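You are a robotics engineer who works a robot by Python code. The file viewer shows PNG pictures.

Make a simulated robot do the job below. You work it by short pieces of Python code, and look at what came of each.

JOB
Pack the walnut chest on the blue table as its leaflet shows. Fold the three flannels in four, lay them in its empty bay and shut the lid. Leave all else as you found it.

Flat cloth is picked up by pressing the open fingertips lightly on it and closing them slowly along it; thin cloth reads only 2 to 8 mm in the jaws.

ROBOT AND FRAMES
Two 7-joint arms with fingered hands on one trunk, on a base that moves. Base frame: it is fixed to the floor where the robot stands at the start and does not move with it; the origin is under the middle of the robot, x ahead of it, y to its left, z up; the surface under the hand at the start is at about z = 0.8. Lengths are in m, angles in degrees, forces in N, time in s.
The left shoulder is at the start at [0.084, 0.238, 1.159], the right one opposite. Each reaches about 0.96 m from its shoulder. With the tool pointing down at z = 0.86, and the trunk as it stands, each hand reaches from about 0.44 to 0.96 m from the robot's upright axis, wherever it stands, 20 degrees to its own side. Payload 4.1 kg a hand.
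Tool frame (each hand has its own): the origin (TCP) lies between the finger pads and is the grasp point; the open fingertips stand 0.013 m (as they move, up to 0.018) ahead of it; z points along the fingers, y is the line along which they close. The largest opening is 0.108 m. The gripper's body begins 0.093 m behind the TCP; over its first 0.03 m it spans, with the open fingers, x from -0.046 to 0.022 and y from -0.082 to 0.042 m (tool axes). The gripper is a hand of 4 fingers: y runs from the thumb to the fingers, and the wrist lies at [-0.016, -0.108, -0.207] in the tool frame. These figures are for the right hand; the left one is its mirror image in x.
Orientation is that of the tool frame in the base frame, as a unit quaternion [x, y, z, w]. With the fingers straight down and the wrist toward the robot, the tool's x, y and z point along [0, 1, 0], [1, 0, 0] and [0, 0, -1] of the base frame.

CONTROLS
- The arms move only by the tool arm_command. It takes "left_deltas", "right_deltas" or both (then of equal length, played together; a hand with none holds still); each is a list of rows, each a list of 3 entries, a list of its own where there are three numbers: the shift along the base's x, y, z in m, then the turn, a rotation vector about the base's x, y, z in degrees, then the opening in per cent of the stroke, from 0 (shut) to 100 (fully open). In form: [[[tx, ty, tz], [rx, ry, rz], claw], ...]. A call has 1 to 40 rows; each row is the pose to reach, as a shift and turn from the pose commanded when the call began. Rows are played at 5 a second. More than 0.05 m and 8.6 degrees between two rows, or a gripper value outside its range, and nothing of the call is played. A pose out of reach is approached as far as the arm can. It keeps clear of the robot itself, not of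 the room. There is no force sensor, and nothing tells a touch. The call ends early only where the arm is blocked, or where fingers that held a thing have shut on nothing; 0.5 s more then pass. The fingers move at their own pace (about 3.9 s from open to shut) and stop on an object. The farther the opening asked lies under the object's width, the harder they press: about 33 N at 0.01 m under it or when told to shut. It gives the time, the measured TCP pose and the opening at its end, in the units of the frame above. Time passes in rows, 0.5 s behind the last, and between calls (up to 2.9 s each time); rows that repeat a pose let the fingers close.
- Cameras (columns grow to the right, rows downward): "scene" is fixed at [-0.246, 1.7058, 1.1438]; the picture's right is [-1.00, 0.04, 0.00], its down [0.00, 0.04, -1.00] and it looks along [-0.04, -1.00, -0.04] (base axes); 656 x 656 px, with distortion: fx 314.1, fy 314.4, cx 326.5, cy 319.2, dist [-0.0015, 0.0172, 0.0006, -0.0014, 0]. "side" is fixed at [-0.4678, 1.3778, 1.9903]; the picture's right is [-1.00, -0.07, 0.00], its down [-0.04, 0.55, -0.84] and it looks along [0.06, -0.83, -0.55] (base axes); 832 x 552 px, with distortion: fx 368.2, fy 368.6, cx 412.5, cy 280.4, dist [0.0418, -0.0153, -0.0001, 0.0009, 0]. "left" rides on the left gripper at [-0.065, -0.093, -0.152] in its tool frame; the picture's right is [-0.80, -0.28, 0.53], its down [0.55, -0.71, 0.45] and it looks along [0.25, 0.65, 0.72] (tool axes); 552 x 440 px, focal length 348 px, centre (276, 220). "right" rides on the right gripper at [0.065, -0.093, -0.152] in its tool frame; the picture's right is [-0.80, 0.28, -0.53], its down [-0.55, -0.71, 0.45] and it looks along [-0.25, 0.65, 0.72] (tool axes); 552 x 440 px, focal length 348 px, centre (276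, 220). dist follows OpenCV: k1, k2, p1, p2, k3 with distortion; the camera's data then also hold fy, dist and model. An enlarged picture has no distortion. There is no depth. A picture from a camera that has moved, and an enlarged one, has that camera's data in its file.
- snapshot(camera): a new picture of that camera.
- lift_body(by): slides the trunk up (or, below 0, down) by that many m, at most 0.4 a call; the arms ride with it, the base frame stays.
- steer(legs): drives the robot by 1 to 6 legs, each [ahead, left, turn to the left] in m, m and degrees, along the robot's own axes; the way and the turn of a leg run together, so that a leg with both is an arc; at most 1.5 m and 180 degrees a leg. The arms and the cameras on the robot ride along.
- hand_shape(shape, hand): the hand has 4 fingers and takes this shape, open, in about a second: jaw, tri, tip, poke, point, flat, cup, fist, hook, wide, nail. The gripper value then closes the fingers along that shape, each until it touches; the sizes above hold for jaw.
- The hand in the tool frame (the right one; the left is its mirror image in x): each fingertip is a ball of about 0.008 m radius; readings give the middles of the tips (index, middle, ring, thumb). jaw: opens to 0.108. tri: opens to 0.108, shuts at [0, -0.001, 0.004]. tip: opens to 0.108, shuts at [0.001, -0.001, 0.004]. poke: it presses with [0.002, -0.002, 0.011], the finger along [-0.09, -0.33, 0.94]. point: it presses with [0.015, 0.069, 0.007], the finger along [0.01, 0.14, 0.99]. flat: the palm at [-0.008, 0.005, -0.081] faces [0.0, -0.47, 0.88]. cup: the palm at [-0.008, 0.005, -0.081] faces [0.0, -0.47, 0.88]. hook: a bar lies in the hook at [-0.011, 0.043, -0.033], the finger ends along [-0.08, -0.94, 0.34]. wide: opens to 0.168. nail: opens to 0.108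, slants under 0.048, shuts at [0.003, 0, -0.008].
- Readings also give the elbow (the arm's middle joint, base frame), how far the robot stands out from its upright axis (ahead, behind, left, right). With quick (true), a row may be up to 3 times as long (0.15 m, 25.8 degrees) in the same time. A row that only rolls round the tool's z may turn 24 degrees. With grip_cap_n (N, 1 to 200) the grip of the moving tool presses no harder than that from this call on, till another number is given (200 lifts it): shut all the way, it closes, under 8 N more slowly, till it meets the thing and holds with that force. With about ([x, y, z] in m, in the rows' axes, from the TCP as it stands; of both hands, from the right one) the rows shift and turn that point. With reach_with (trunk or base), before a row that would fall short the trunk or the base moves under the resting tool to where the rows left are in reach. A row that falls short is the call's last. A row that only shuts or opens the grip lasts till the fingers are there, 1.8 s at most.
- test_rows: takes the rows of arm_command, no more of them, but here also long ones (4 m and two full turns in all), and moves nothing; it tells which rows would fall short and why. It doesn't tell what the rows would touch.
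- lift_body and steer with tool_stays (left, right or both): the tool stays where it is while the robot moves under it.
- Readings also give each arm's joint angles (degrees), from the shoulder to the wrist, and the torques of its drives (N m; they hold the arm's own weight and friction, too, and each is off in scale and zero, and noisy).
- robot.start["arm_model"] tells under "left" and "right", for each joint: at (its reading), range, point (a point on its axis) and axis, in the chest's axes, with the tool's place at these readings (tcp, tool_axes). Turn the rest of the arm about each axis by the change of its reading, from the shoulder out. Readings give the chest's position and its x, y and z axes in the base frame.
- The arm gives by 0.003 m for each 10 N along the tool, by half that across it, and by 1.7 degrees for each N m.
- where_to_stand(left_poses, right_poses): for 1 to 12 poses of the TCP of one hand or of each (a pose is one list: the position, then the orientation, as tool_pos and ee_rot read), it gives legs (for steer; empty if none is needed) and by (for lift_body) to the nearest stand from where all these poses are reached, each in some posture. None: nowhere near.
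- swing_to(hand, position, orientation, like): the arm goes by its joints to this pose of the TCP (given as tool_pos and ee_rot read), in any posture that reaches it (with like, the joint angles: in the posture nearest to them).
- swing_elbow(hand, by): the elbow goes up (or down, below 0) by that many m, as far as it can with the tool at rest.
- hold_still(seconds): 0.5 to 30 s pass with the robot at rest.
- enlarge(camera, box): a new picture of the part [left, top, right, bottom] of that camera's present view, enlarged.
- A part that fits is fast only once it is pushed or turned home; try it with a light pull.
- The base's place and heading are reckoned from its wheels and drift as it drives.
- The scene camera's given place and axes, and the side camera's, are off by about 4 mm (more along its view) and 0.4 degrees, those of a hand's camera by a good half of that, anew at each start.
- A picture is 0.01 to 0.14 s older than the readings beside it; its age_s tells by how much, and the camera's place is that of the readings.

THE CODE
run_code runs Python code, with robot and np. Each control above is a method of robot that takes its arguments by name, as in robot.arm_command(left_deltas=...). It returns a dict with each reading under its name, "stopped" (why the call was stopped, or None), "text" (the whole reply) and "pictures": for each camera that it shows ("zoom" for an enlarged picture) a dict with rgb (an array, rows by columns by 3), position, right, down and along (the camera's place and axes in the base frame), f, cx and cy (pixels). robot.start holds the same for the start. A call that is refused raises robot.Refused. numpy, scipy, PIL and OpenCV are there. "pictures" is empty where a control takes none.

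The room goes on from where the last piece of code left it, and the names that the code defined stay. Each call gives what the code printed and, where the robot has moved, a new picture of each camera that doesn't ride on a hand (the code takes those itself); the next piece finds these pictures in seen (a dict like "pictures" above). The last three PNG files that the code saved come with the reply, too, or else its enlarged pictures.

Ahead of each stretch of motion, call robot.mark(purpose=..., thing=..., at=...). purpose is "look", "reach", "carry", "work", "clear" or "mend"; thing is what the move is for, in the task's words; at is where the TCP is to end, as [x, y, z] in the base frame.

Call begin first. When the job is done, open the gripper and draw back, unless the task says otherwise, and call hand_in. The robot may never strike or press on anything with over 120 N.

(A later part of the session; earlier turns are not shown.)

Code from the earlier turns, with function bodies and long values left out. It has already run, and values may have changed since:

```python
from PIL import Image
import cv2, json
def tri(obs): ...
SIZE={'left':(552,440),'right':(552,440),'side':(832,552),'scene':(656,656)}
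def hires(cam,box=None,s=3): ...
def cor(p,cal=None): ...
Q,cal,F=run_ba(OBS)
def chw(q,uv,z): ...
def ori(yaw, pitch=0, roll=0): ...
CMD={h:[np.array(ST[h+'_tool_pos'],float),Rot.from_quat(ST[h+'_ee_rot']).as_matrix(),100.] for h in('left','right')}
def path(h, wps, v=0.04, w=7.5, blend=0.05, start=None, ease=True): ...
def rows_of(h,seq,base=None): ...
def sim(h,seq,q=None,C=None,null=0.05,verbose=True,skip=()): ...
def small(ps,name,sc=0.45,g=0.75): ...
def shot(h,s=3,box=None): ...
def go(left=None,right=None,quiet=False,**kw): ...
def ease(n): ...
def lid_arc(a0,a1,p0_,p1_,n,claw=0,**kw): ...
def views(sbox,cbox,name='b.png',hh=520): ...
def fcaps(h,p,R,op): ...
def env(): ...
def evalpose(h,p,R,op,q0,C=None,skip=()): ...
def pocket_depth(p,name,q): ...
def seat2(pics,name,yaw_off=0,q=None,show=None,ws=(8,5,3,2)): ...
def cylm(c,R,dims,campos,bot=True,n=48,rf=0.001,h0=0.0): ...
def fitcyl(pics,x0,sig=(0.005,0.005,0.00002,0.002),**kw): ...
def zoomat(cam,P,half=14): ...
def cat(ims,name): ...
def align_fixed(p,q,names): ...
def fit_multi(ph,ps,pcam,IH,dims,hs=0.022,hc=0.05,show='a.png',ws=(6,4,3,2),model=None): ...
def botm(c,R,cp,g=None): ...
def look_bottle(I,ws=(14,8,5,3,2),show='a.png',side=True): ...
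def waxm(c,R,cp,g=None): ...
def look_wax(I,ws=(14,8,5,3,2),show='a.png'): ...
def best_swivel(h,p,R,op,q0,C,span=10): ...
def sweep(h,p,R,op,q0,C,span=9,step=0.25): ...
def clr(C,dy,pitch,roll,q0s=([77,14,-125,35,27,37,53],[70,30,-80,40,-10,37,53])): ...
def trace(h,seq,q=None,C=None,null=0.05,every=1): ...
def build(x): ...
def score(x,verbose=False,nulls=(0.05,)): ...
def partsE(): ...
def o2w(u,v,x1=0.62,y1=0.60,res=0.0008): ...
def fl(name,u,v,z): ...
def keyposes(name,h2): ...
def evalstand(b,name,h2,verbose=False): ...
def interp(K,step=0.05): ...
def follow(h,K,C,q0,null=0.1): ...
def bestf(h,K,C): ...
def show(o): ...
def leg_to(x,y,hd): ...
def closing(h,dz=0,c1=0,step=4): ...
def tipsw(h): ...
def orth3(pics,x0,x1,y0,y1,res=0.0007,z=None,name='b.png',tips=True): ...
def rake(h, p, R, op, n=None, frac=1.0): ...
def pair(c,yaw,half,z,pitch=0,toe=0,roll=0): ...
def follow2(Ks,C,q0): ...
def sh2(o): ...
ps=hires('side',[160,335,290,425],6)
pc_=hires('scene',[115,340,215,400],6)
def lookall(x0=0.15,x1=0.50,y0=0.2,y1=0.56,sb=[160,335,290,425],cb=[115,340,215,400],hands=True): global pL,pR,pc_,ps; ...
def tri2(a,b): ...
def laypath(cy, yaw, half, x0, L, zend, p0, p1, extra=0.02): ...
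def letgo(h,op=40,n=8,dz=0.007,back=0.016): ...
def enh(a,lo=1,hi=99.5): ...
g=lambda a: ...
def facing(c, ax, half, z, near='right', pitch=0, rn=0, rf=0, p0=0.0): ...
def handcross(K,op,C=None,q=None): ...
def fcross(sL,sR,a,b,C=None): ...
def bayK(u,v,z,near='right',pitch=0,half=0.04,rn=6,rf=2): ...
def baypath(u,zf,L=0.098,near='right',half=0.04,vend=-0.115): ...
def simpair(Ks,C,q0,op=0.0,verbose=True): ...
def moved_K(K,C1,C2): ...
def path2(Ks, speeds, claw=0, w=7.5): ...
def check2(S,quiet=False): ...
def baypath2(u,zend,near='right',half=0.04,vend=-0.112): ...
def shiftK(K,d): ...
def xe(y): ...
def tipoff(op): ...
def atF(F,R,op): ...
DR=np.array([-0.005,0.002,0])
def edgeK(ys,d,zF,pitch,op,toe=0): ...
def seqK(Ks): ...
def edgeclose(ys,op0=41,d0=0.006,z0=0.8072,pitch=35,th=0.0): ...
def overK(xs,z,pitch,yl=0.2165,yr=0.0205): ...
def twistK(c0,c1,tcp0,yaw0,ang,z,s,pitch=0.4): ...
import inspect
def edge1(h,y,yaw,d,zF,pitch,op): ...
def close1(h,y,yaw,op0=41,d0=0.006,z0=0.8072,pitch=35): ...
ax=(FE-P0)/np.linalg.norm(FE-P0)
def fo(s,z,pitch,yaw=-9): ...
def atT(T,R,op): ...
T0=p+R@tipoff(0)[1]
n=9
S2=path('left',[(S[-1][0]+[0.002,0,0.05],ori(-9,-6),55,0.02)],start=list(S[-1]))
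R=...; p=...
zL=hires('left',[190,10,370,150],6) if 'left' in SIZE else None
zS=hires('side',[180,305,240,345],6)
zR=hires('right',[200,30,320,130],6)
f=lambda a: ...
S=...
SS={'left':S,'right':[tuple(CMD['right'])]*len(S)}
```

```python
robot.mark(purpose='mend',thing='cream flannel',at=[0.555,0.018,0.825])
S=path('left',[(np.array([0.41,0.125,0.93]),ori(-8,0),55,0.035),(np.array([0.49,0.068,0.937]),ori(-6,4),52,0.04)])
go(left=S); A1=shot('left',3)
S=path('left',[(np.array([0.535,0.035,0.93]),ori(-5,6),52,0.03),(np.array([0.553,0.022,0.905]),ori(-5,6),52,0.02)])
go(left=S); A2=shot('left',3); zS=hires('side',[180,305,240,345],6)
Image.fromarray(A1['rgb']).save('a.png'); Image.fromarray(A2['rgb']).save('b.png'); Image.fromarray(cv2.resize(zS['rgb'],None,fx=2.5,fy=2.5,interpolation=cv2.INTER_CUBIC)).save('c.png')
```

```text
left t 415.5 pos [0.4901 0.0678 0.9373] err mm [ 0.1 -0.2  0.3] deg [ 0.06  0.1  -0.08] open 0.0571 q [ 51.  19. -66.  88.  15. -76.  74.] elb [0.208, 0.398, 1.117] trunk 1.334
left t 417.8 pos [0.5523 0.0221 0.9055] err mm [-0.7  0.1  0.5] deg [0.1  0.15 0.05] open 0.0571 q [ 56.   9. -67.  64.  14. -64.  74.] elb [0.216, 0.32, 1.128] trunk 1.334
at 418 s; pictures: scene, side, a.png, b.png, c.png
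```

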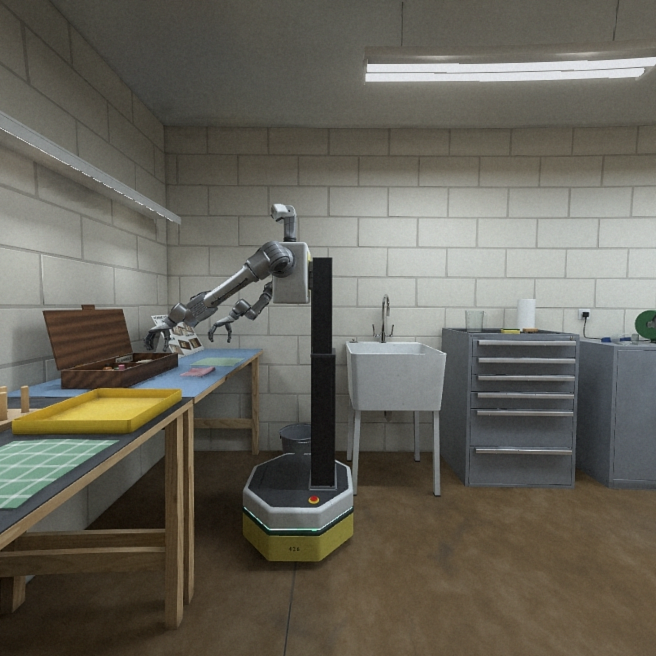

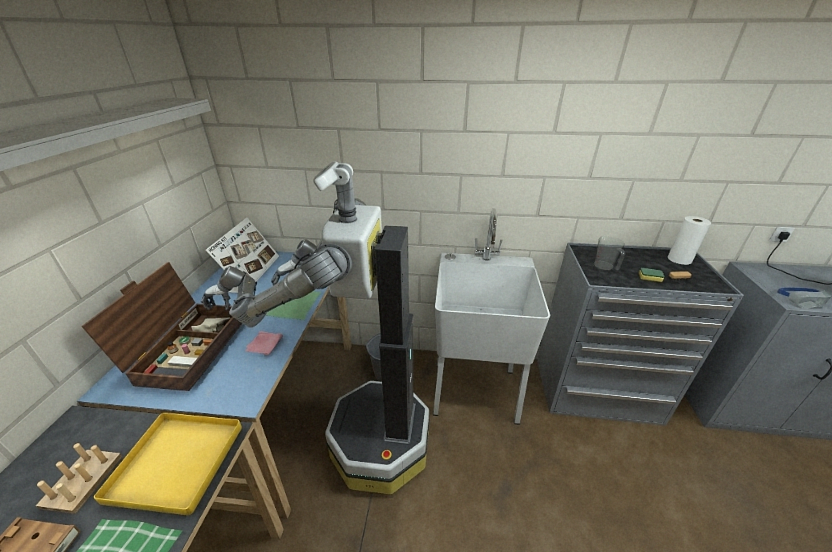

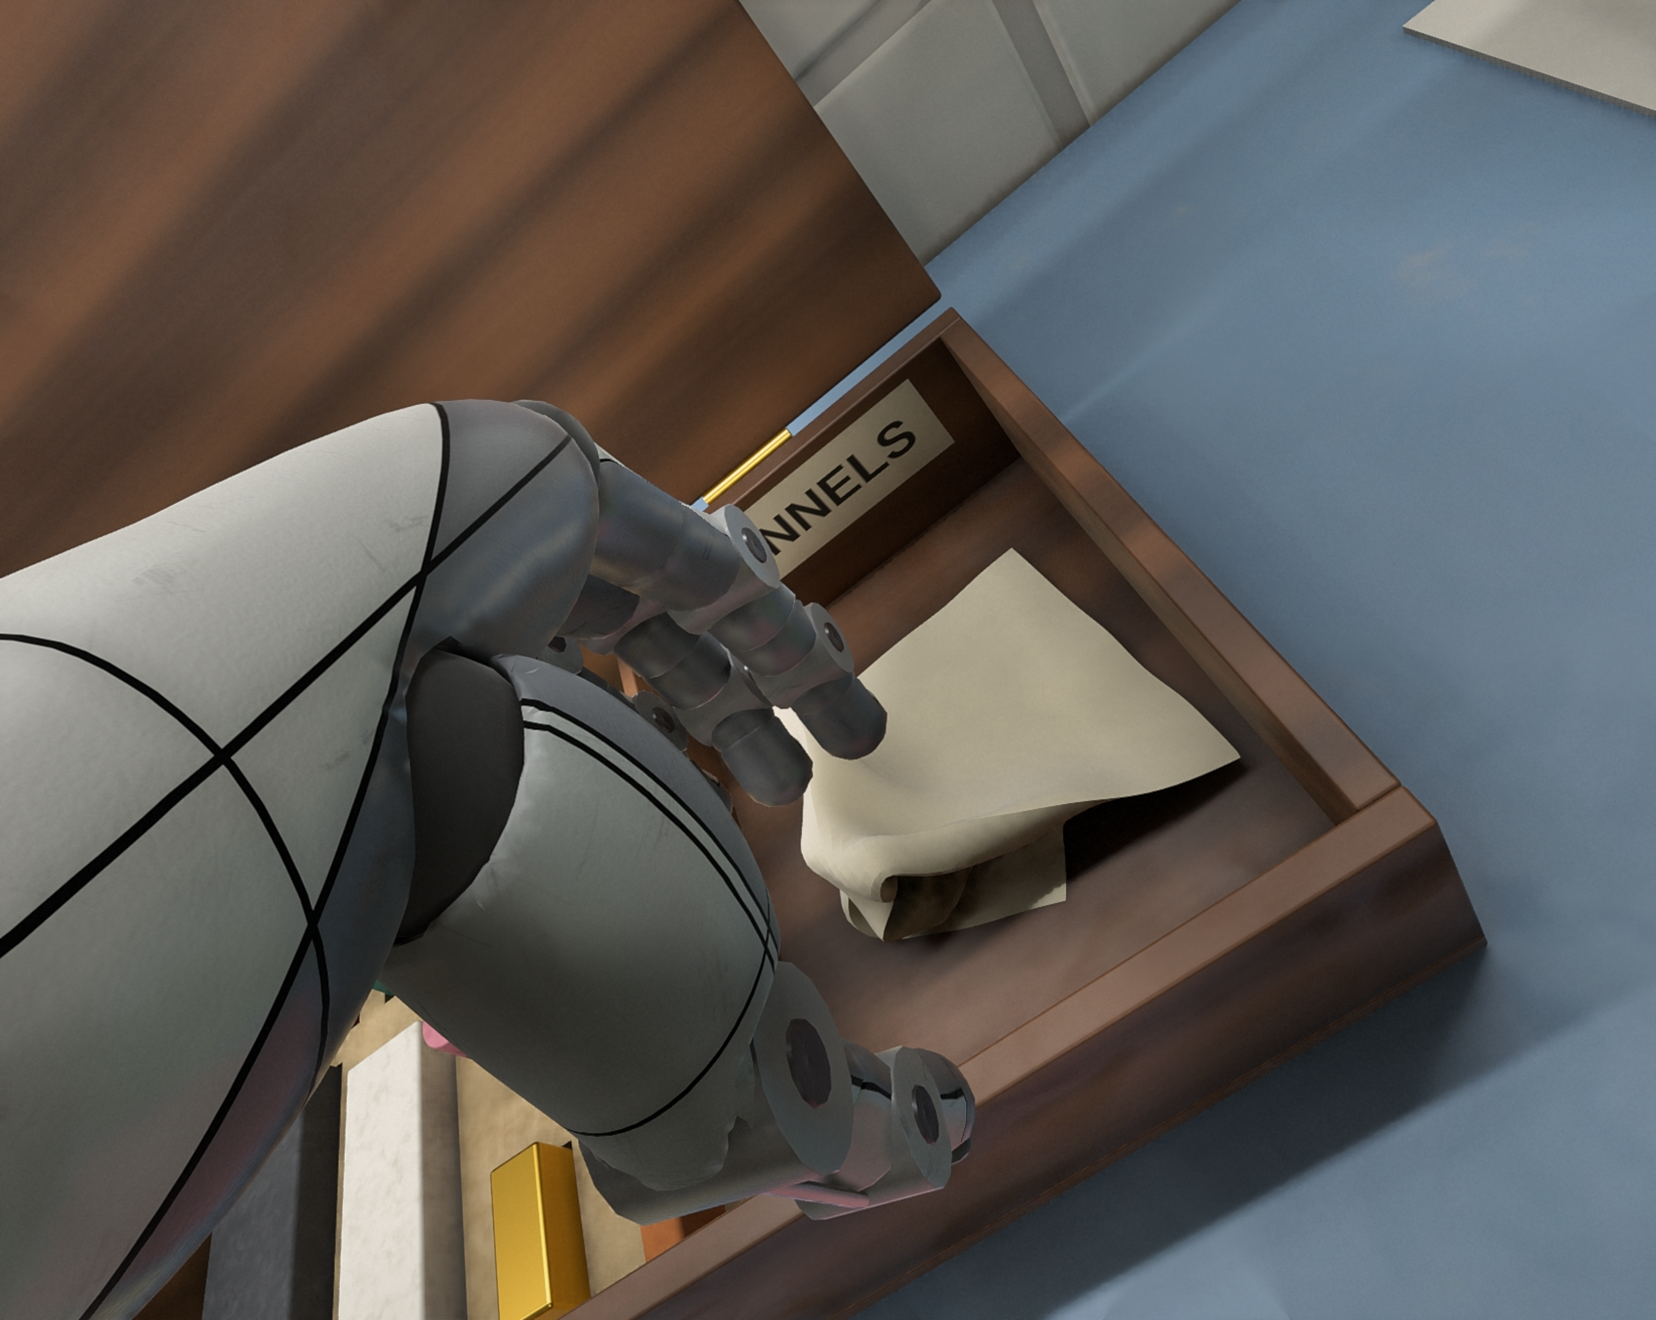

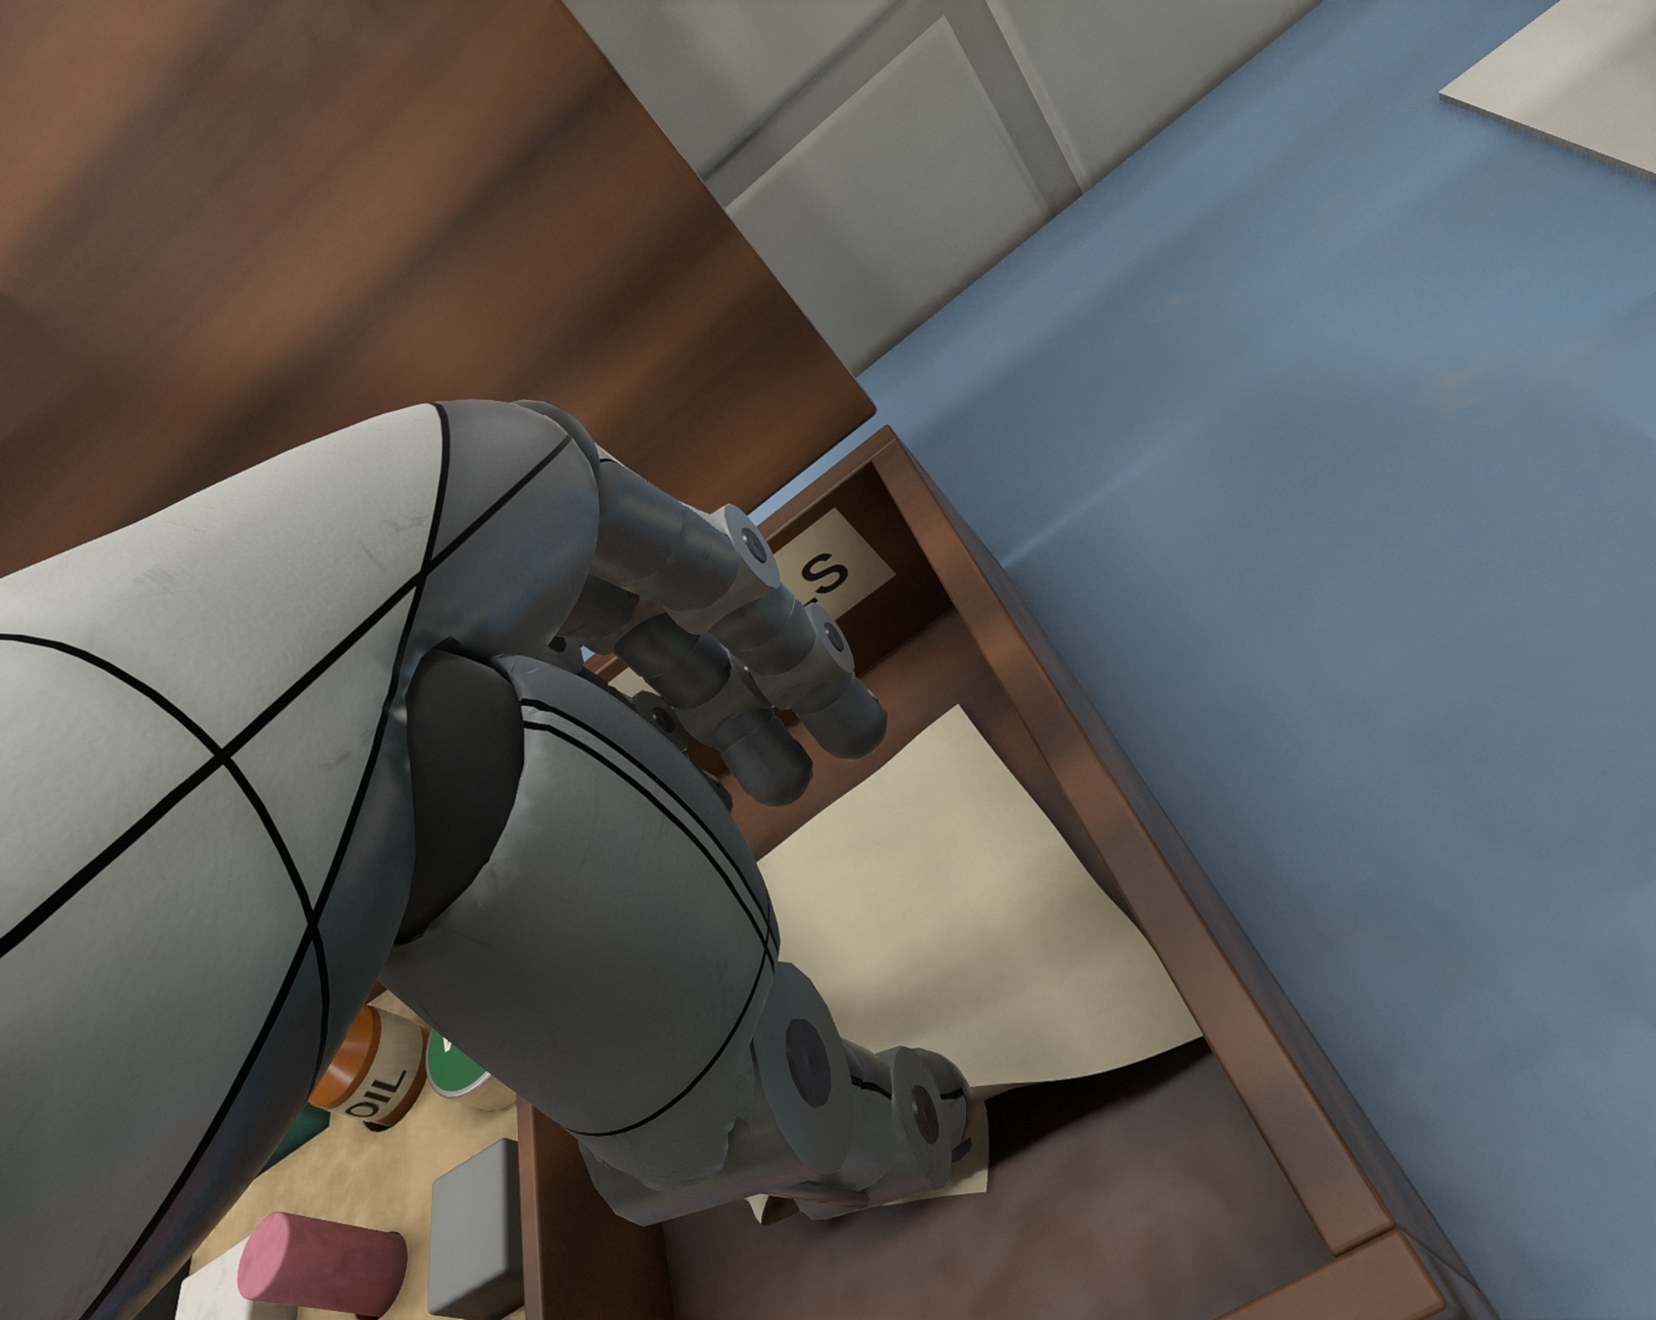

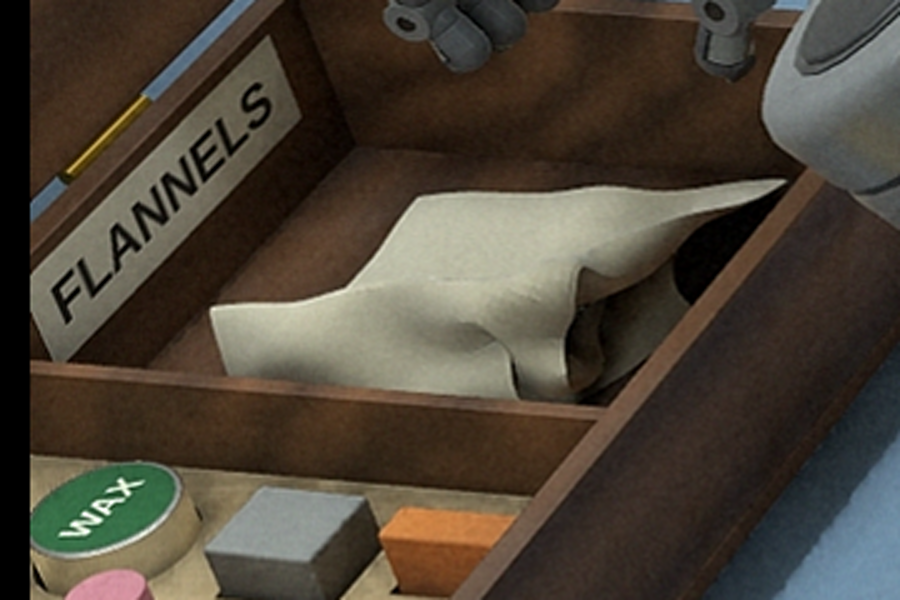

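```python
cS=cor(zS); cS['position']=np.array(cS['position'])+DR
print('M',tri([(cor(A1),1240,757),(cS,785/2.5,180/2.5)]))
print('C',tri([(cor(A1),1012,548),(cor(A2),958,705),(cS,417/2.5,197/2.5),(cor(zL),584,85)]))
print('low corner',tri([(cor(A1),1066,900),(cor(A2),987,1191)]))
print('rim inner corner',tri([(cor(A1),1356,808),(cor(A2),1336,1253)]), chw(Q,np.array([-0.1103,-0.2204]),0))
# near edge curve: intersect the rays of A1 with the surface of rays of zL
def curve_tri(pa,A,pb,B):
    B=np.array(B,float); Bi=np.concatenate([np.linspace(B[i],B[i+1],40) for i in range(len(B)-1)]); out=[]
    for u,v in A:
        best=min((tri([(pa,u,v),(pb,b[0],b[1])]) for b in Bi),key=lambda t:t[1][0]); out.append(best[0]); print((u,v),best)
    return out
curve_tri(cor(A1),[(1200,772),(1150,791),(1100,799),(1050,806),(980,815)],cS,np.array([(785,180),(740,198),(700,211),(650,228),(610,250),(580,268)])/2.5);
curve_tri(cor(A1),[(1200,716),(1150,672),(1100,628),(1050,583)],cS,np.array([(785,180),(720,184),(660,190),(600,185),(540,191),(470,192),(417,197)])/2.5);
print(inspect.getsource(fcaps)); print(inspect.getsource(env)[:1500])
```

```text
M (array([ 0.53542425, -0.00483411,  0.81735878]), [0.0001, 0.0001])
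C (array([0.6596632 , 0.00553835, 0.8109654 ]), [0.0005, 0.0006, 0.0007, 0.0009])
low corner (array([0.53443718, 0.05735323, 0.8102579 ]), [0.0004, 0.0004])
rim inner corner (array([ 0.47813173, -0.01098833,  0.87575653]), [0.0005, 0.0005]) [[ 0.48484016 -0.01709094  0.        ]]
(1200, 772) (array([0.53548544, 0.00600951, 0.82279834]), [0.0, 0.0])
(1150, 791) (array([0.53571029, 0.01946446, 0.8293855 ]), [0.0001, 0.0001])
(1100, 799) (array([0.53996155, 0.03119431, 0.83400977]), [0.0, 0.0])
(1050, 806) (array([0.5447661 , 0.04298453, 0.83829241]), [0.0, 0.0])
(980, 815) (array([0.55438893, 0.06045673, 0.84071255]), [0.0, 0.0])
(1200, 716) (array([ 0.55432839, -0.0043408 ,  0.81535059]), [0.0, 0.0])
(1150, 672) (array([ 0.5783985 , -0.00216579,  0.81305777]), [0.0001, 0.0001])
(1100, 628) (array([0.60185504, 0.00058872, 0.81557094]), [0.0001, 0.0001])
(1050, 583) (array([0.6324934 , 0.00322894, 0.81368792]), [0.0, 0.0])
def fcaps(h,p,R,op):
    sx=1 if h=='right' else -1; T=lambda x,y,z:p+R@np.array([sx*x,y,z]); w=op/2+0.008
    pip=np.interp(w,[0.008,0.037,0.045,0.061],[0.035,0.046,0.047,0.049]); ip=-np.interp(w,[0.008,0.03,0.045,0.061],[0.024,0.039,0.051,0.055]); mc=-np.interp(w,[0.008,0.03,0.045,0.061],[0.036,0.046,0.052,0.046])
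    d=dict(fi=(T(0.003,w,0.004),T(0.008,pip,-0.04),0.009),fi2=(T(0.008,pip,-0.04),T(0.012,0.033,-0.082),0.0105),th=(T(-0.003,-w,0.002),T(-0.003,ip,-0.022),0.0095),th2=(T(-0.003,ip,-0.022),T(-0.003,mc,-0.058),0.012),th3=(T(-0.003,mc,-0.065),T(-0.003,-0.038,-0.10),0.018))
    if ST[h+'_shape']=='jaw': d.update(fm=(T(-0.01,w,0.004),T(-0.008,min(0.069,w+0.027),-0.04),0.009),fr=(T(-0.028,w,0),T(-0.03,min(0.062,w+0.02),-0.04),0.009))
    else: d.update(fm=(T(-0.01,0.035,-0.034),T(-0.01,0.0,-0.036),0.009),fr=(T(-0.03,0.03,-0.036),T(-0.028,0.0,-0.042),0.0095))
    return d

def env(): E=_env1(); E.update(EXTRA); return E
at 418 s; pictures: none, as the robot has not moved
```

```python
R=ori(-8,12); yT=0.032
S=[]
W=[(atT([0.519,yT+0.003,0.86],R,42),R,42,0.02),(atT([0.520,yT+0.003,0.8195],R,40),R,40,0.014)]
S=path('left',W)
C=[]
for op in np.arange(36,-1,-4.0):
    s=(40-op)/40; T=np.array([0.520+0.028*s,yT+0.003-0.004*s,0.8190]); C.append((atT(T,R,op),R,op))
C+=[C[-1]]*2
for p,R_,c in S+C: print(p.round(3),round(c),'F',(p+R_@tipoff(c)[0]).round(3),'T',(p+R_@tipoff(c)[1]).round(3))
sh=lambda S:[(p-DR,R_,c) for p,R_,c in S]
sim('left',sh(S+C)); print(robot.test_rows(left_deltas=rows_of('left',S+C))['text'][:60])
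```

```text
[0.552 0.023 0.9  ] 51 F [0.588 0.02  0.9  ] T [0.518 0.027 0.893]
[0.551 0.026 0.887] 47 F [0.584 0.023 0.888] T [0.518 0.03  0.879]
[0.549 0.03  0.87 ] 43 F [0.58  0.026 0.872] T [0.519 0.034 0.861]
[0.548 0.031 0.855] 41 F [0.578 0.027 0.857] T [0.519 0.035 0.846]
[0.548 0.031 0.842] 41 F [0.578 0.027 0.844] T [0.52  0.035 0.833]
[0.548 0.031 0.832] 40 F [0.578 0.027 0.834] T [0.52  0.035 0.823]
[0.548 0.031 0.829] 40 F [0.578 0.027 0.831] T [0.52  0.035 0.82 ]
[0.549 0.031 0.828] 36 F [0.576 0.027 0.829] T [0.523 0.035 0.819]
[0.549 0.031 0.827] 32 F [0.575 0.027 0.828] T [0.526 0.034 0.819]
[0.55  0.031 0.827] 28 F [0.573 0.027 0.827] T [0.528 0.034 0.819]
[0.551 0.031 0.826] 24 F [0.572 0.028 0.827] T [0.531 0.033 0.819]
[0.552 0.031 0.826] 20 F [0.571 0.028 0.826] T [0.534 0.033 0.819]
[0.552 0.03  0.825] 16 F [0.569 0.028 0.825] T [0.537 0.033 0.819]
[0.553 0.03  0.825] 12 F [0.568 0.028 0.824] T [0.54  0.032 0.819]
[0.554 0.03  0.824] 8 F [0.567 0.028 0.823] T [0.542 0.032 0.819]
[0.554 0.03  0.824] 4 F [0.565 0.029 0.822] T [0.545 0.031 0.819]
[0.555 0.03  0.824] 0 F [0.564 0.029 0.821] T [0.548 0.031 0.819]
[0.555 0.03  0.824] 0 F [0.564 0.029 0.821] T [0.548 0.031 0.819]
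[0.555 0.03  0.824] 0 F [0.564 0.029 0.821] T [0.548 0.031 0.819]
left 19 rows ikerr 0.0 q [ 52.   5. -73.  48.   2. -45.  82.] elbow [0.19 0.3  1.1 ] {'front': (-0.006, 'th3', 6), 'rightw': (0.027, 'fi2', 15), 'table': (0.011, 'th', 7)}
every row is in reach
left fingertips at the last pose, as n
at 418 s; pictures: scene, side
```

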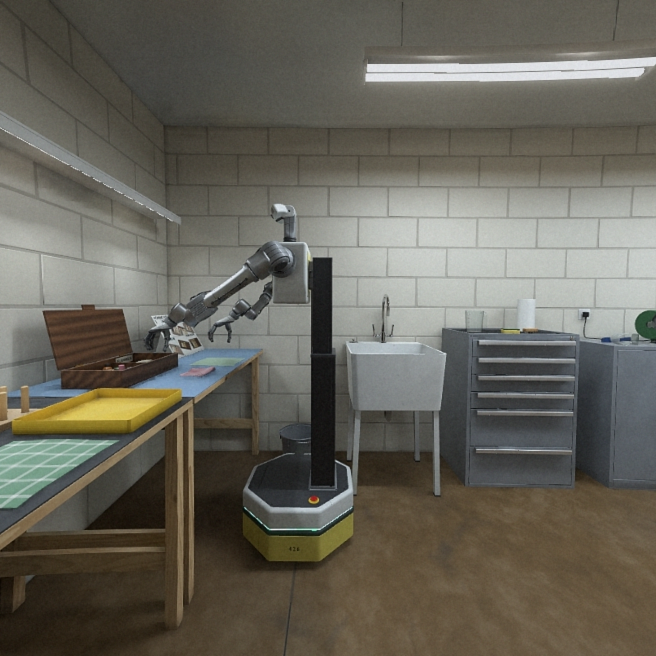

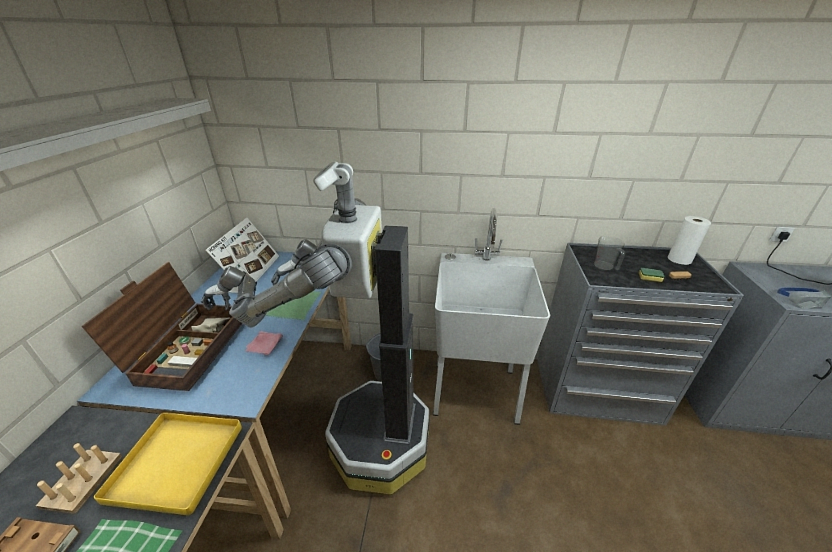

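```python
R=ori(-8,4)
W=[(atT([0.522,yT+0.003,0.86],R,42),R,42,0.02),(atT([0.523,yT+0.003,0.8215],R,40),R,40,0.014)]
S=path('left',W)
C=[]
for op in np.arange(36,-1,-4.0):
    s=(40-op)/40; R_=ori(-8,4+8*s); T=np.array([0.523+0.028*s,yT+0.003-0.004*s,0.8215-0.003*min(1,2*s)]); C.append((atT(T,R_,op),R_,op))
C+=[C[-1]]*2
sim('left',sh(S+C))
go(left=S)
A3=shot('left',2); zS=hires('side',[180,305,240,345],6)
Image.fromarray(A3['rgb']).save('a.png'); Image.fromarray(cv2.resize(zS['rgb'],None,fx=2.5,fy=2.5,interpolation=cv2.INTER_CUBIC)).save('c.png')
```

```text
left 19 rows ikerr 0.0 q [ 52.   5. -74.  46.   2. -45.  83.] elbow [0.19 0.3  1.1 ] {'front': (0.007, 'th3', 9), 'rightw': (0.027, 'fi2', 7), 'table': (0.011, 'th', 18)}
left t 419.6 pos [0.5519 0.0312 0.8269] err mm [-0.1  0.3  0.3] deg [0.12 0.09 0.05] open 0.043 q [ 54.   5. -70.  51.  14. -51.  72.] elb [0.2, 0.303, 1.109] trunk 1.333
at 420 s; pictures: scene, side, a.png, c.png
```

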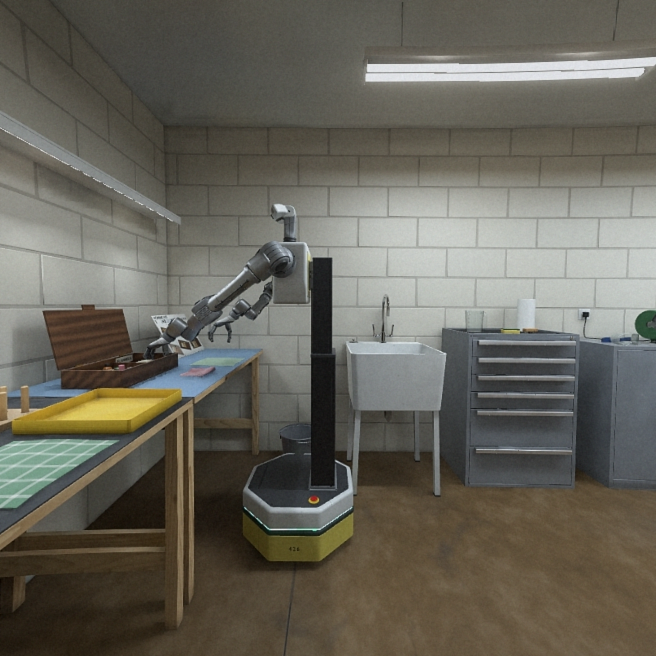

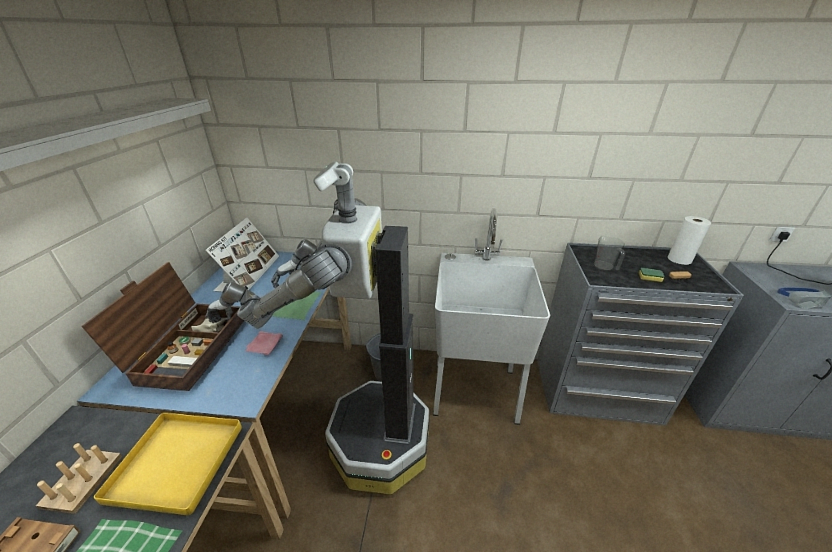

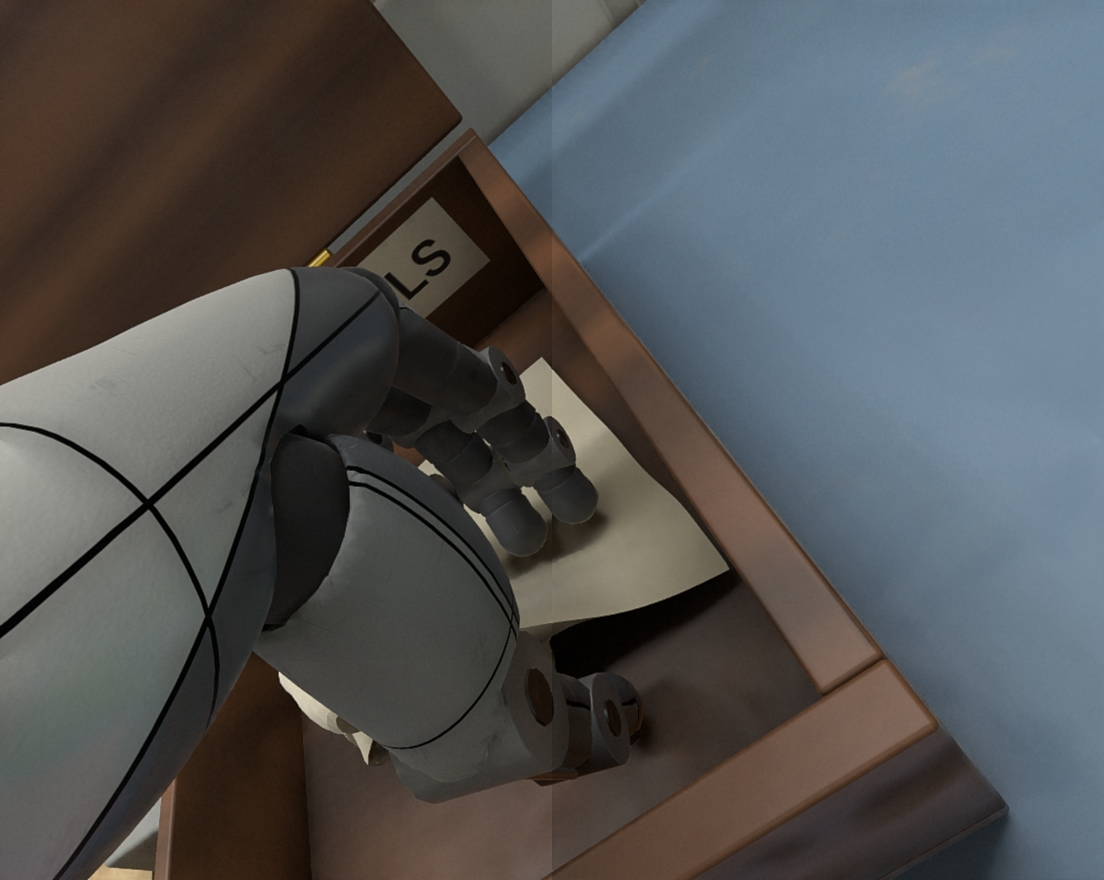

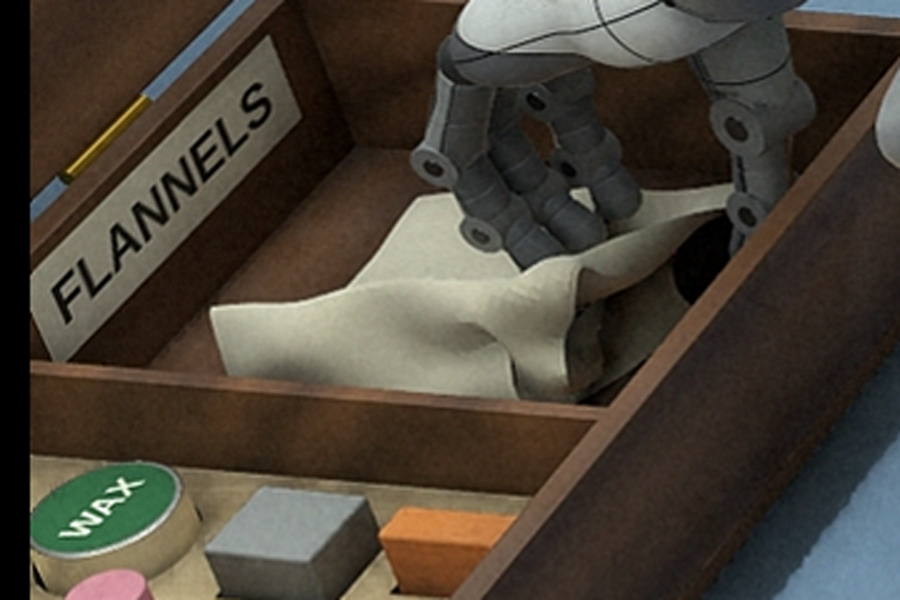

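```python
p,R_,_=C[-1]
L=path('left',[(p+[0.0,0.006,0.05],ori(-8,12,-6),0,0.014)],start=list(C[-1]))
print(ori(0,0,-20)[:,2])
go(left=C+L)
A3=shot('left',2); zS=hires('side',[180,295,250,345],6)
Image.fromarray(A3['rgb']).save('a.png'); Image.fromarray(cv2.resize(zS['rgb'],None,fx=2.5,fy=2.5,interpolation=cv2.INTER_CUBIC)).save('c.png')
```

```text
[ 0.         -0.34202014 -0.93969262]
left t 423.7 pos [0.5579 0.0363 0.8735] err mm [-0.2  0.3  0.4] deg [ 0.03 -0.23  0.12] open 0.0 q [ 50.  12. -68.  64.   4. -51.  81.] elb [0.199, 0.353, 1.102] trunk 1.334
at 425 s; pictures: scene, side, a.png, c.png
```

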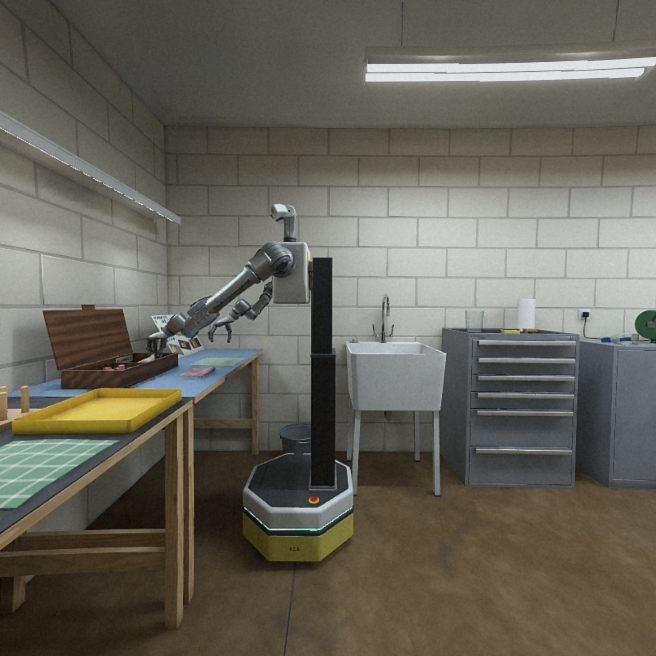

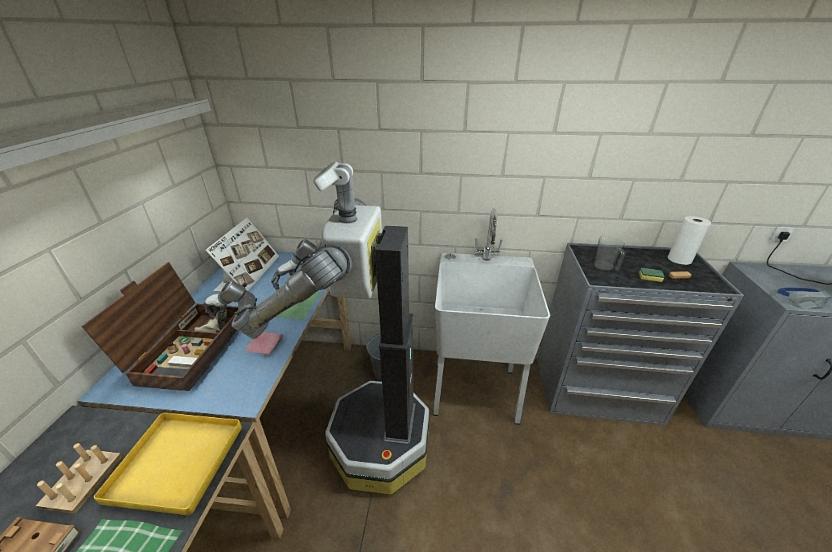

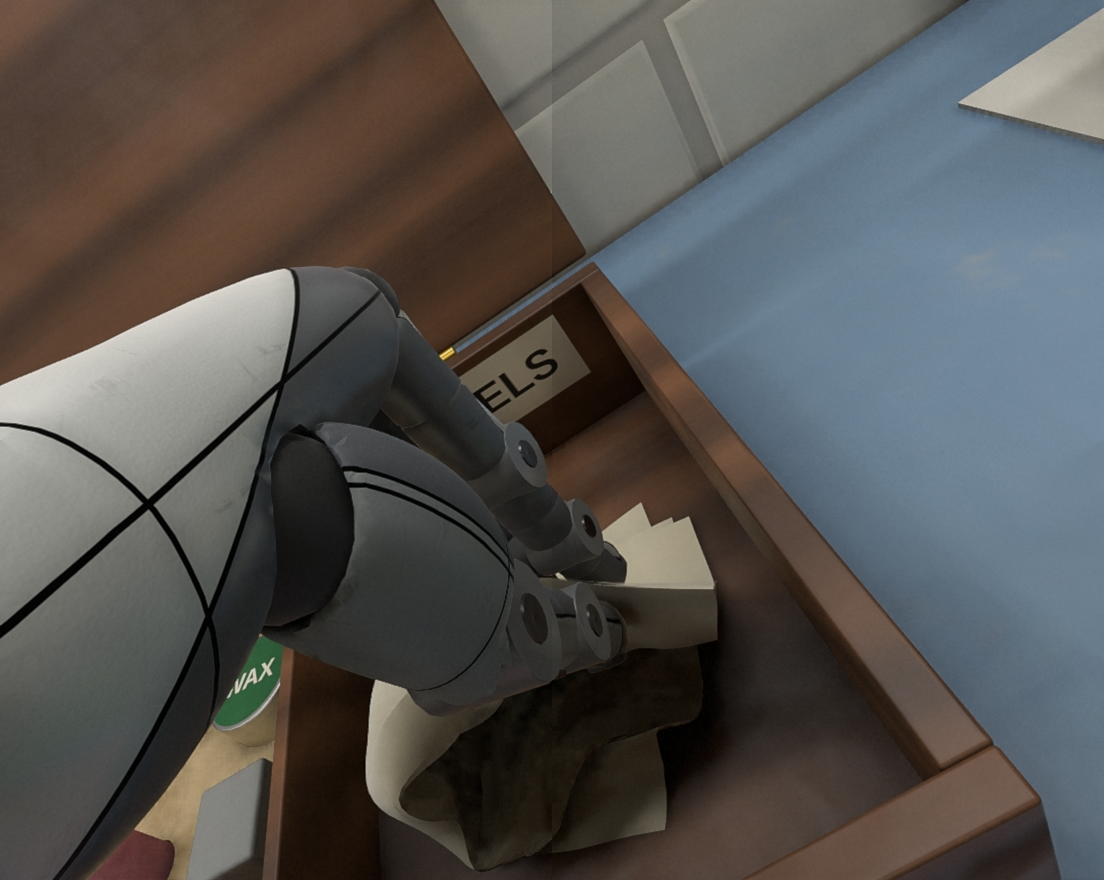

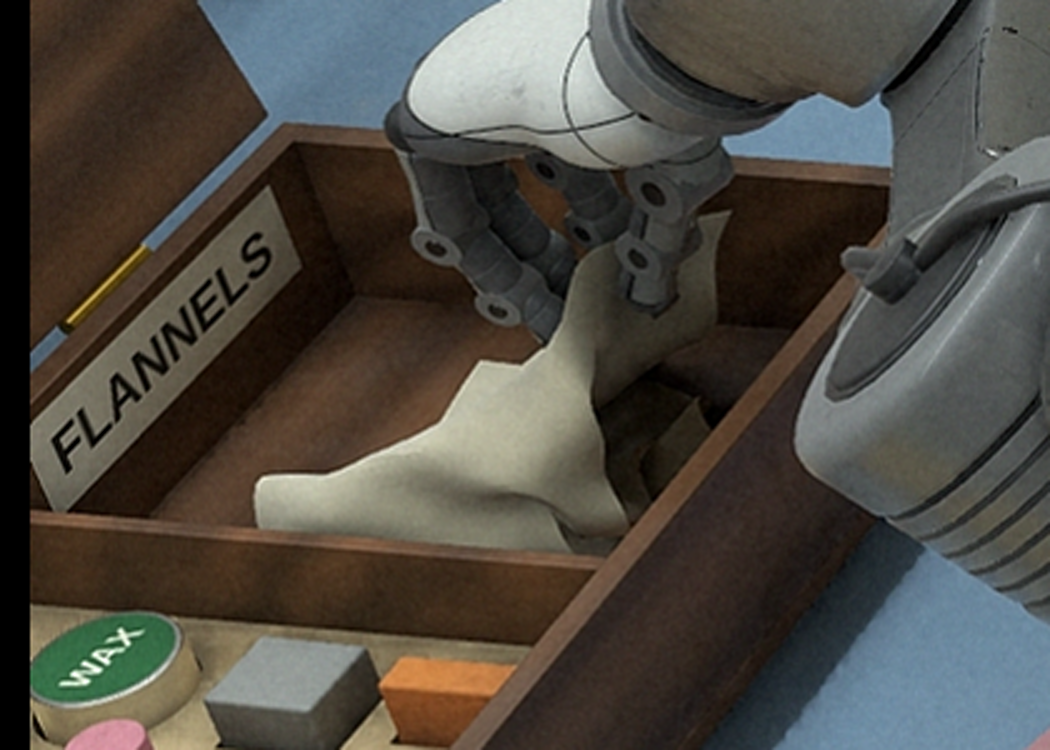

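```python
S=path('left',[(np.array([0.565,0.055,0.98]),ori(-8,16,-20),0,0.026),(np.array([0.555,0.07,1.165]),ori(-8,22,-30),0,0.03)])
SS={'left':S,'right':[tuple(CMD['right'])]*len(S)}
if check2(SS):
    go(left=S)
    def looks(sb,cb,name='c.png',H=640):
        global ps,pc_
        ps=hires('side',sb,6); pc_=hires('scene',cb,6)
        f=lambda a:cv2.resize(a,(int(a.shape[1]*H/a.shape[0]),H),interpolation=cv2.INTER_CUBIC)
        Image.fromarray(np.concatenate([f(ps['rgb']),f(pc_['rgb'])],1)).save(name)
    looks([170,240,270,350],[120,290,190,380]); pL=shot('left',2); pR=shot('right',2); small([pL,pR],'a.png',0.7)
```

```text
left 13 rows ikerr 0.0 q [ 54.  29. -50. 101.  15. -62.  87.] elbow [0.23 0.45 1.17] {'front': (0.037, 'th2', 0)}
right 13 rows ikerr 0.0 q [ 39.  71. -85. 131.   1. -49.  81.] elbow [ 0.01 -0.46  1.24] {}
cross 0.121 ('cam', 'fm', 0) margins 36 13 every row is in reach
left t 431.4 pos [0.5549 0.0699 1.1654] err mm [-0.1 -0.1  0.4] deg [0.12 0.02 0.09] open 0.0 q [ 55.  29. -50. 102.  15. -63.  87.] elb [0.227, 0.457, 1.166] trunk 1.334
at 435 s; pictures: scene, side, c.png, a.png
```

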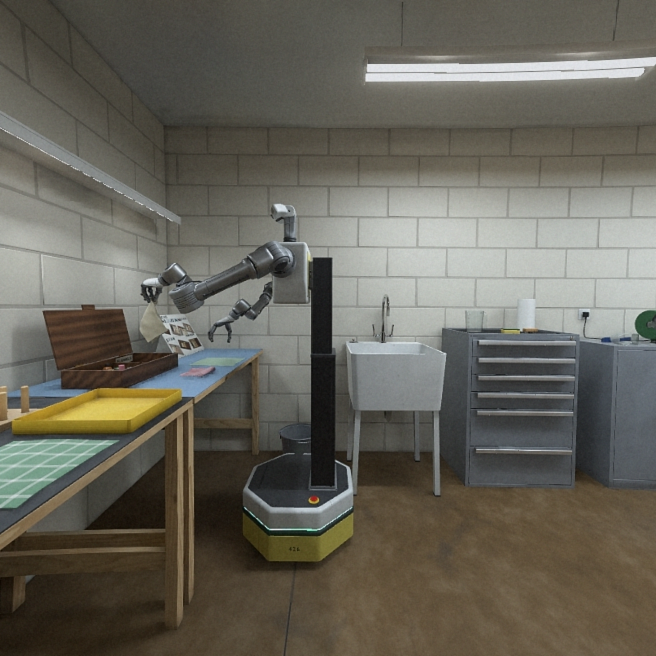

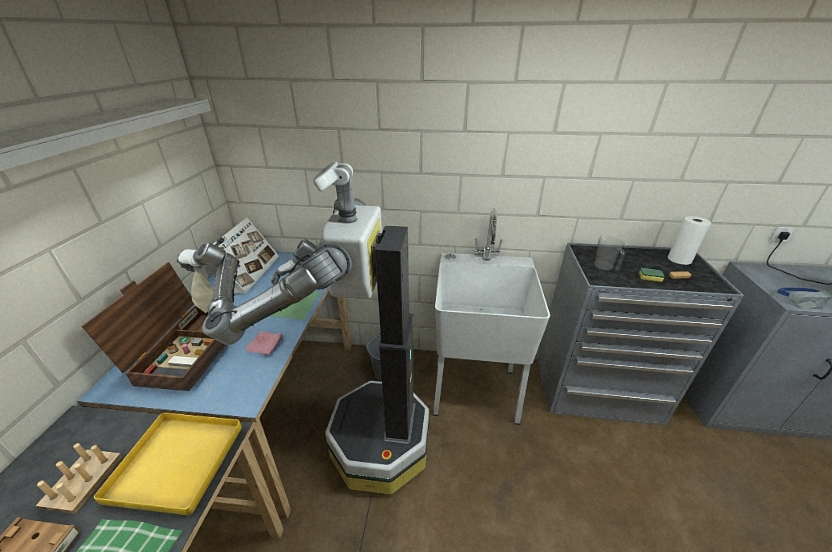

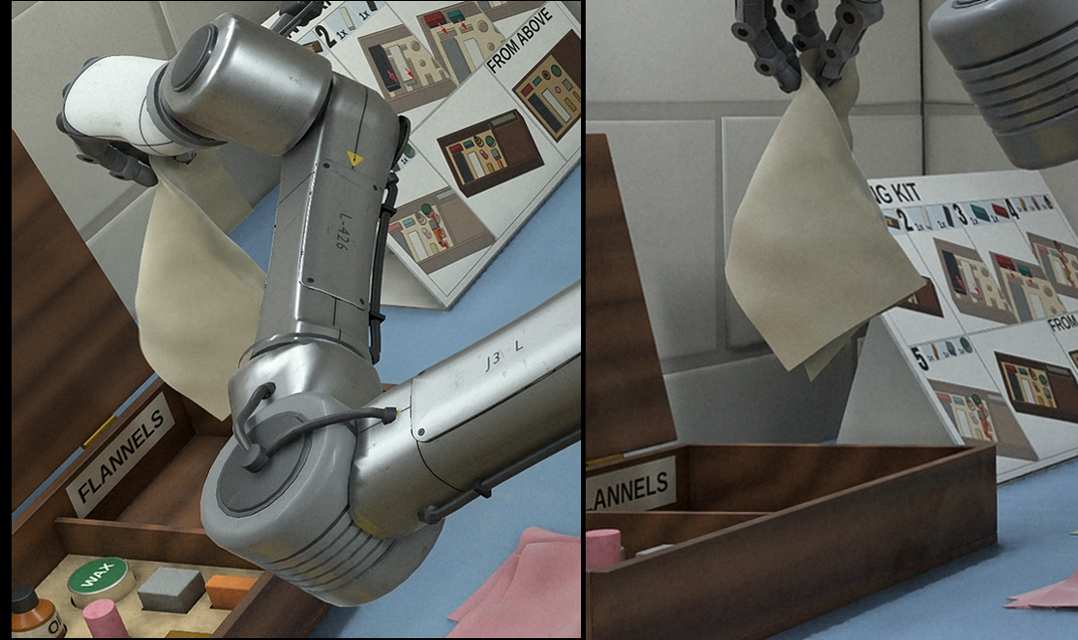

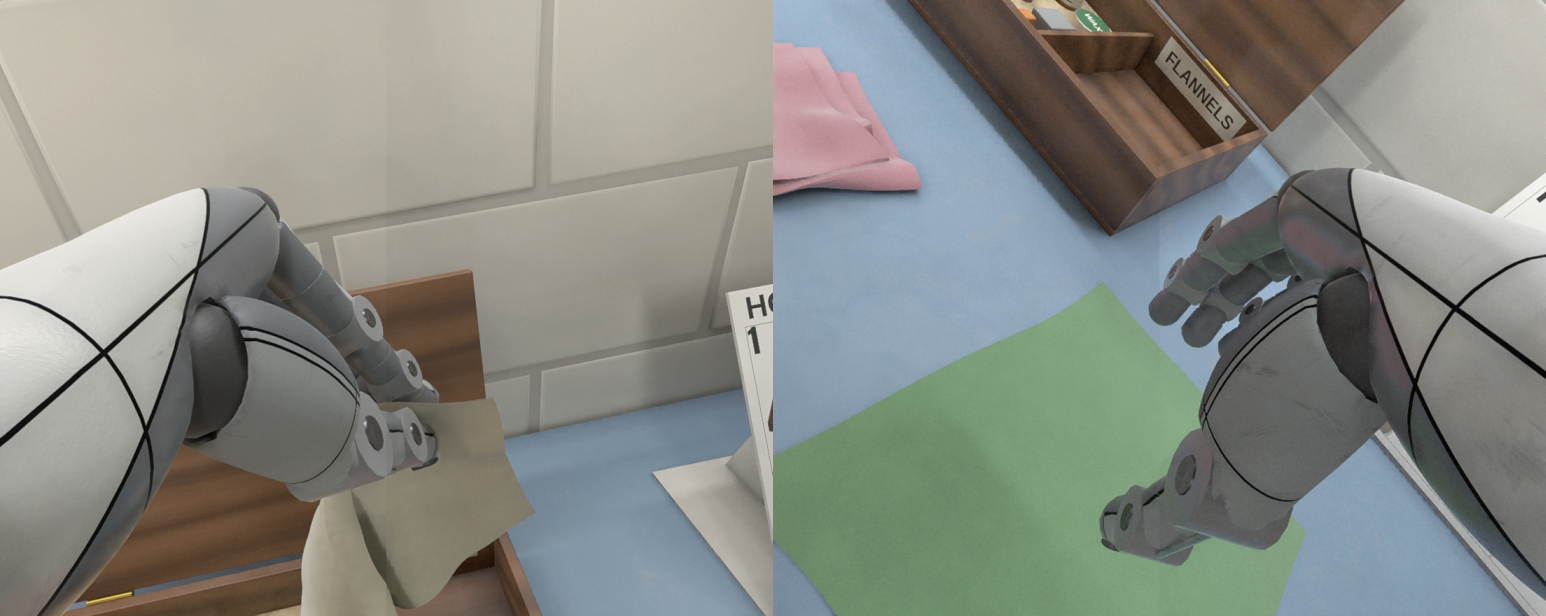

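```python
zc=hires('scene',[132,290,176,350],6); zs=hires('side',[180,255,225,320],6); zl=hires('left',[190,250,420,440],4)
f=lambda a,H=900:cv2.resize(a,(int(a.shape[1]*H/a.shape[0]),H),interpolation=cv2.INTER_CUBIC)
Image.fromarray(np.concatenate([f(enh(zc['rgb'])),f(enh(zs['rgb']))],1)).save('a.png'); Image.fromarray(enh(zl['rgb'])).save('b.png')
print(zc['rgb'].shape,zs['rgb'].shape,zl['rgb'].shape, cor(zl)['position'])
```

```text
(360, 264, 3) (390, 270, 3) (760, 920, 3) [0.41565482 0.08648866 1.28990169]
at 439 s; pictures: a.png, b.png
```

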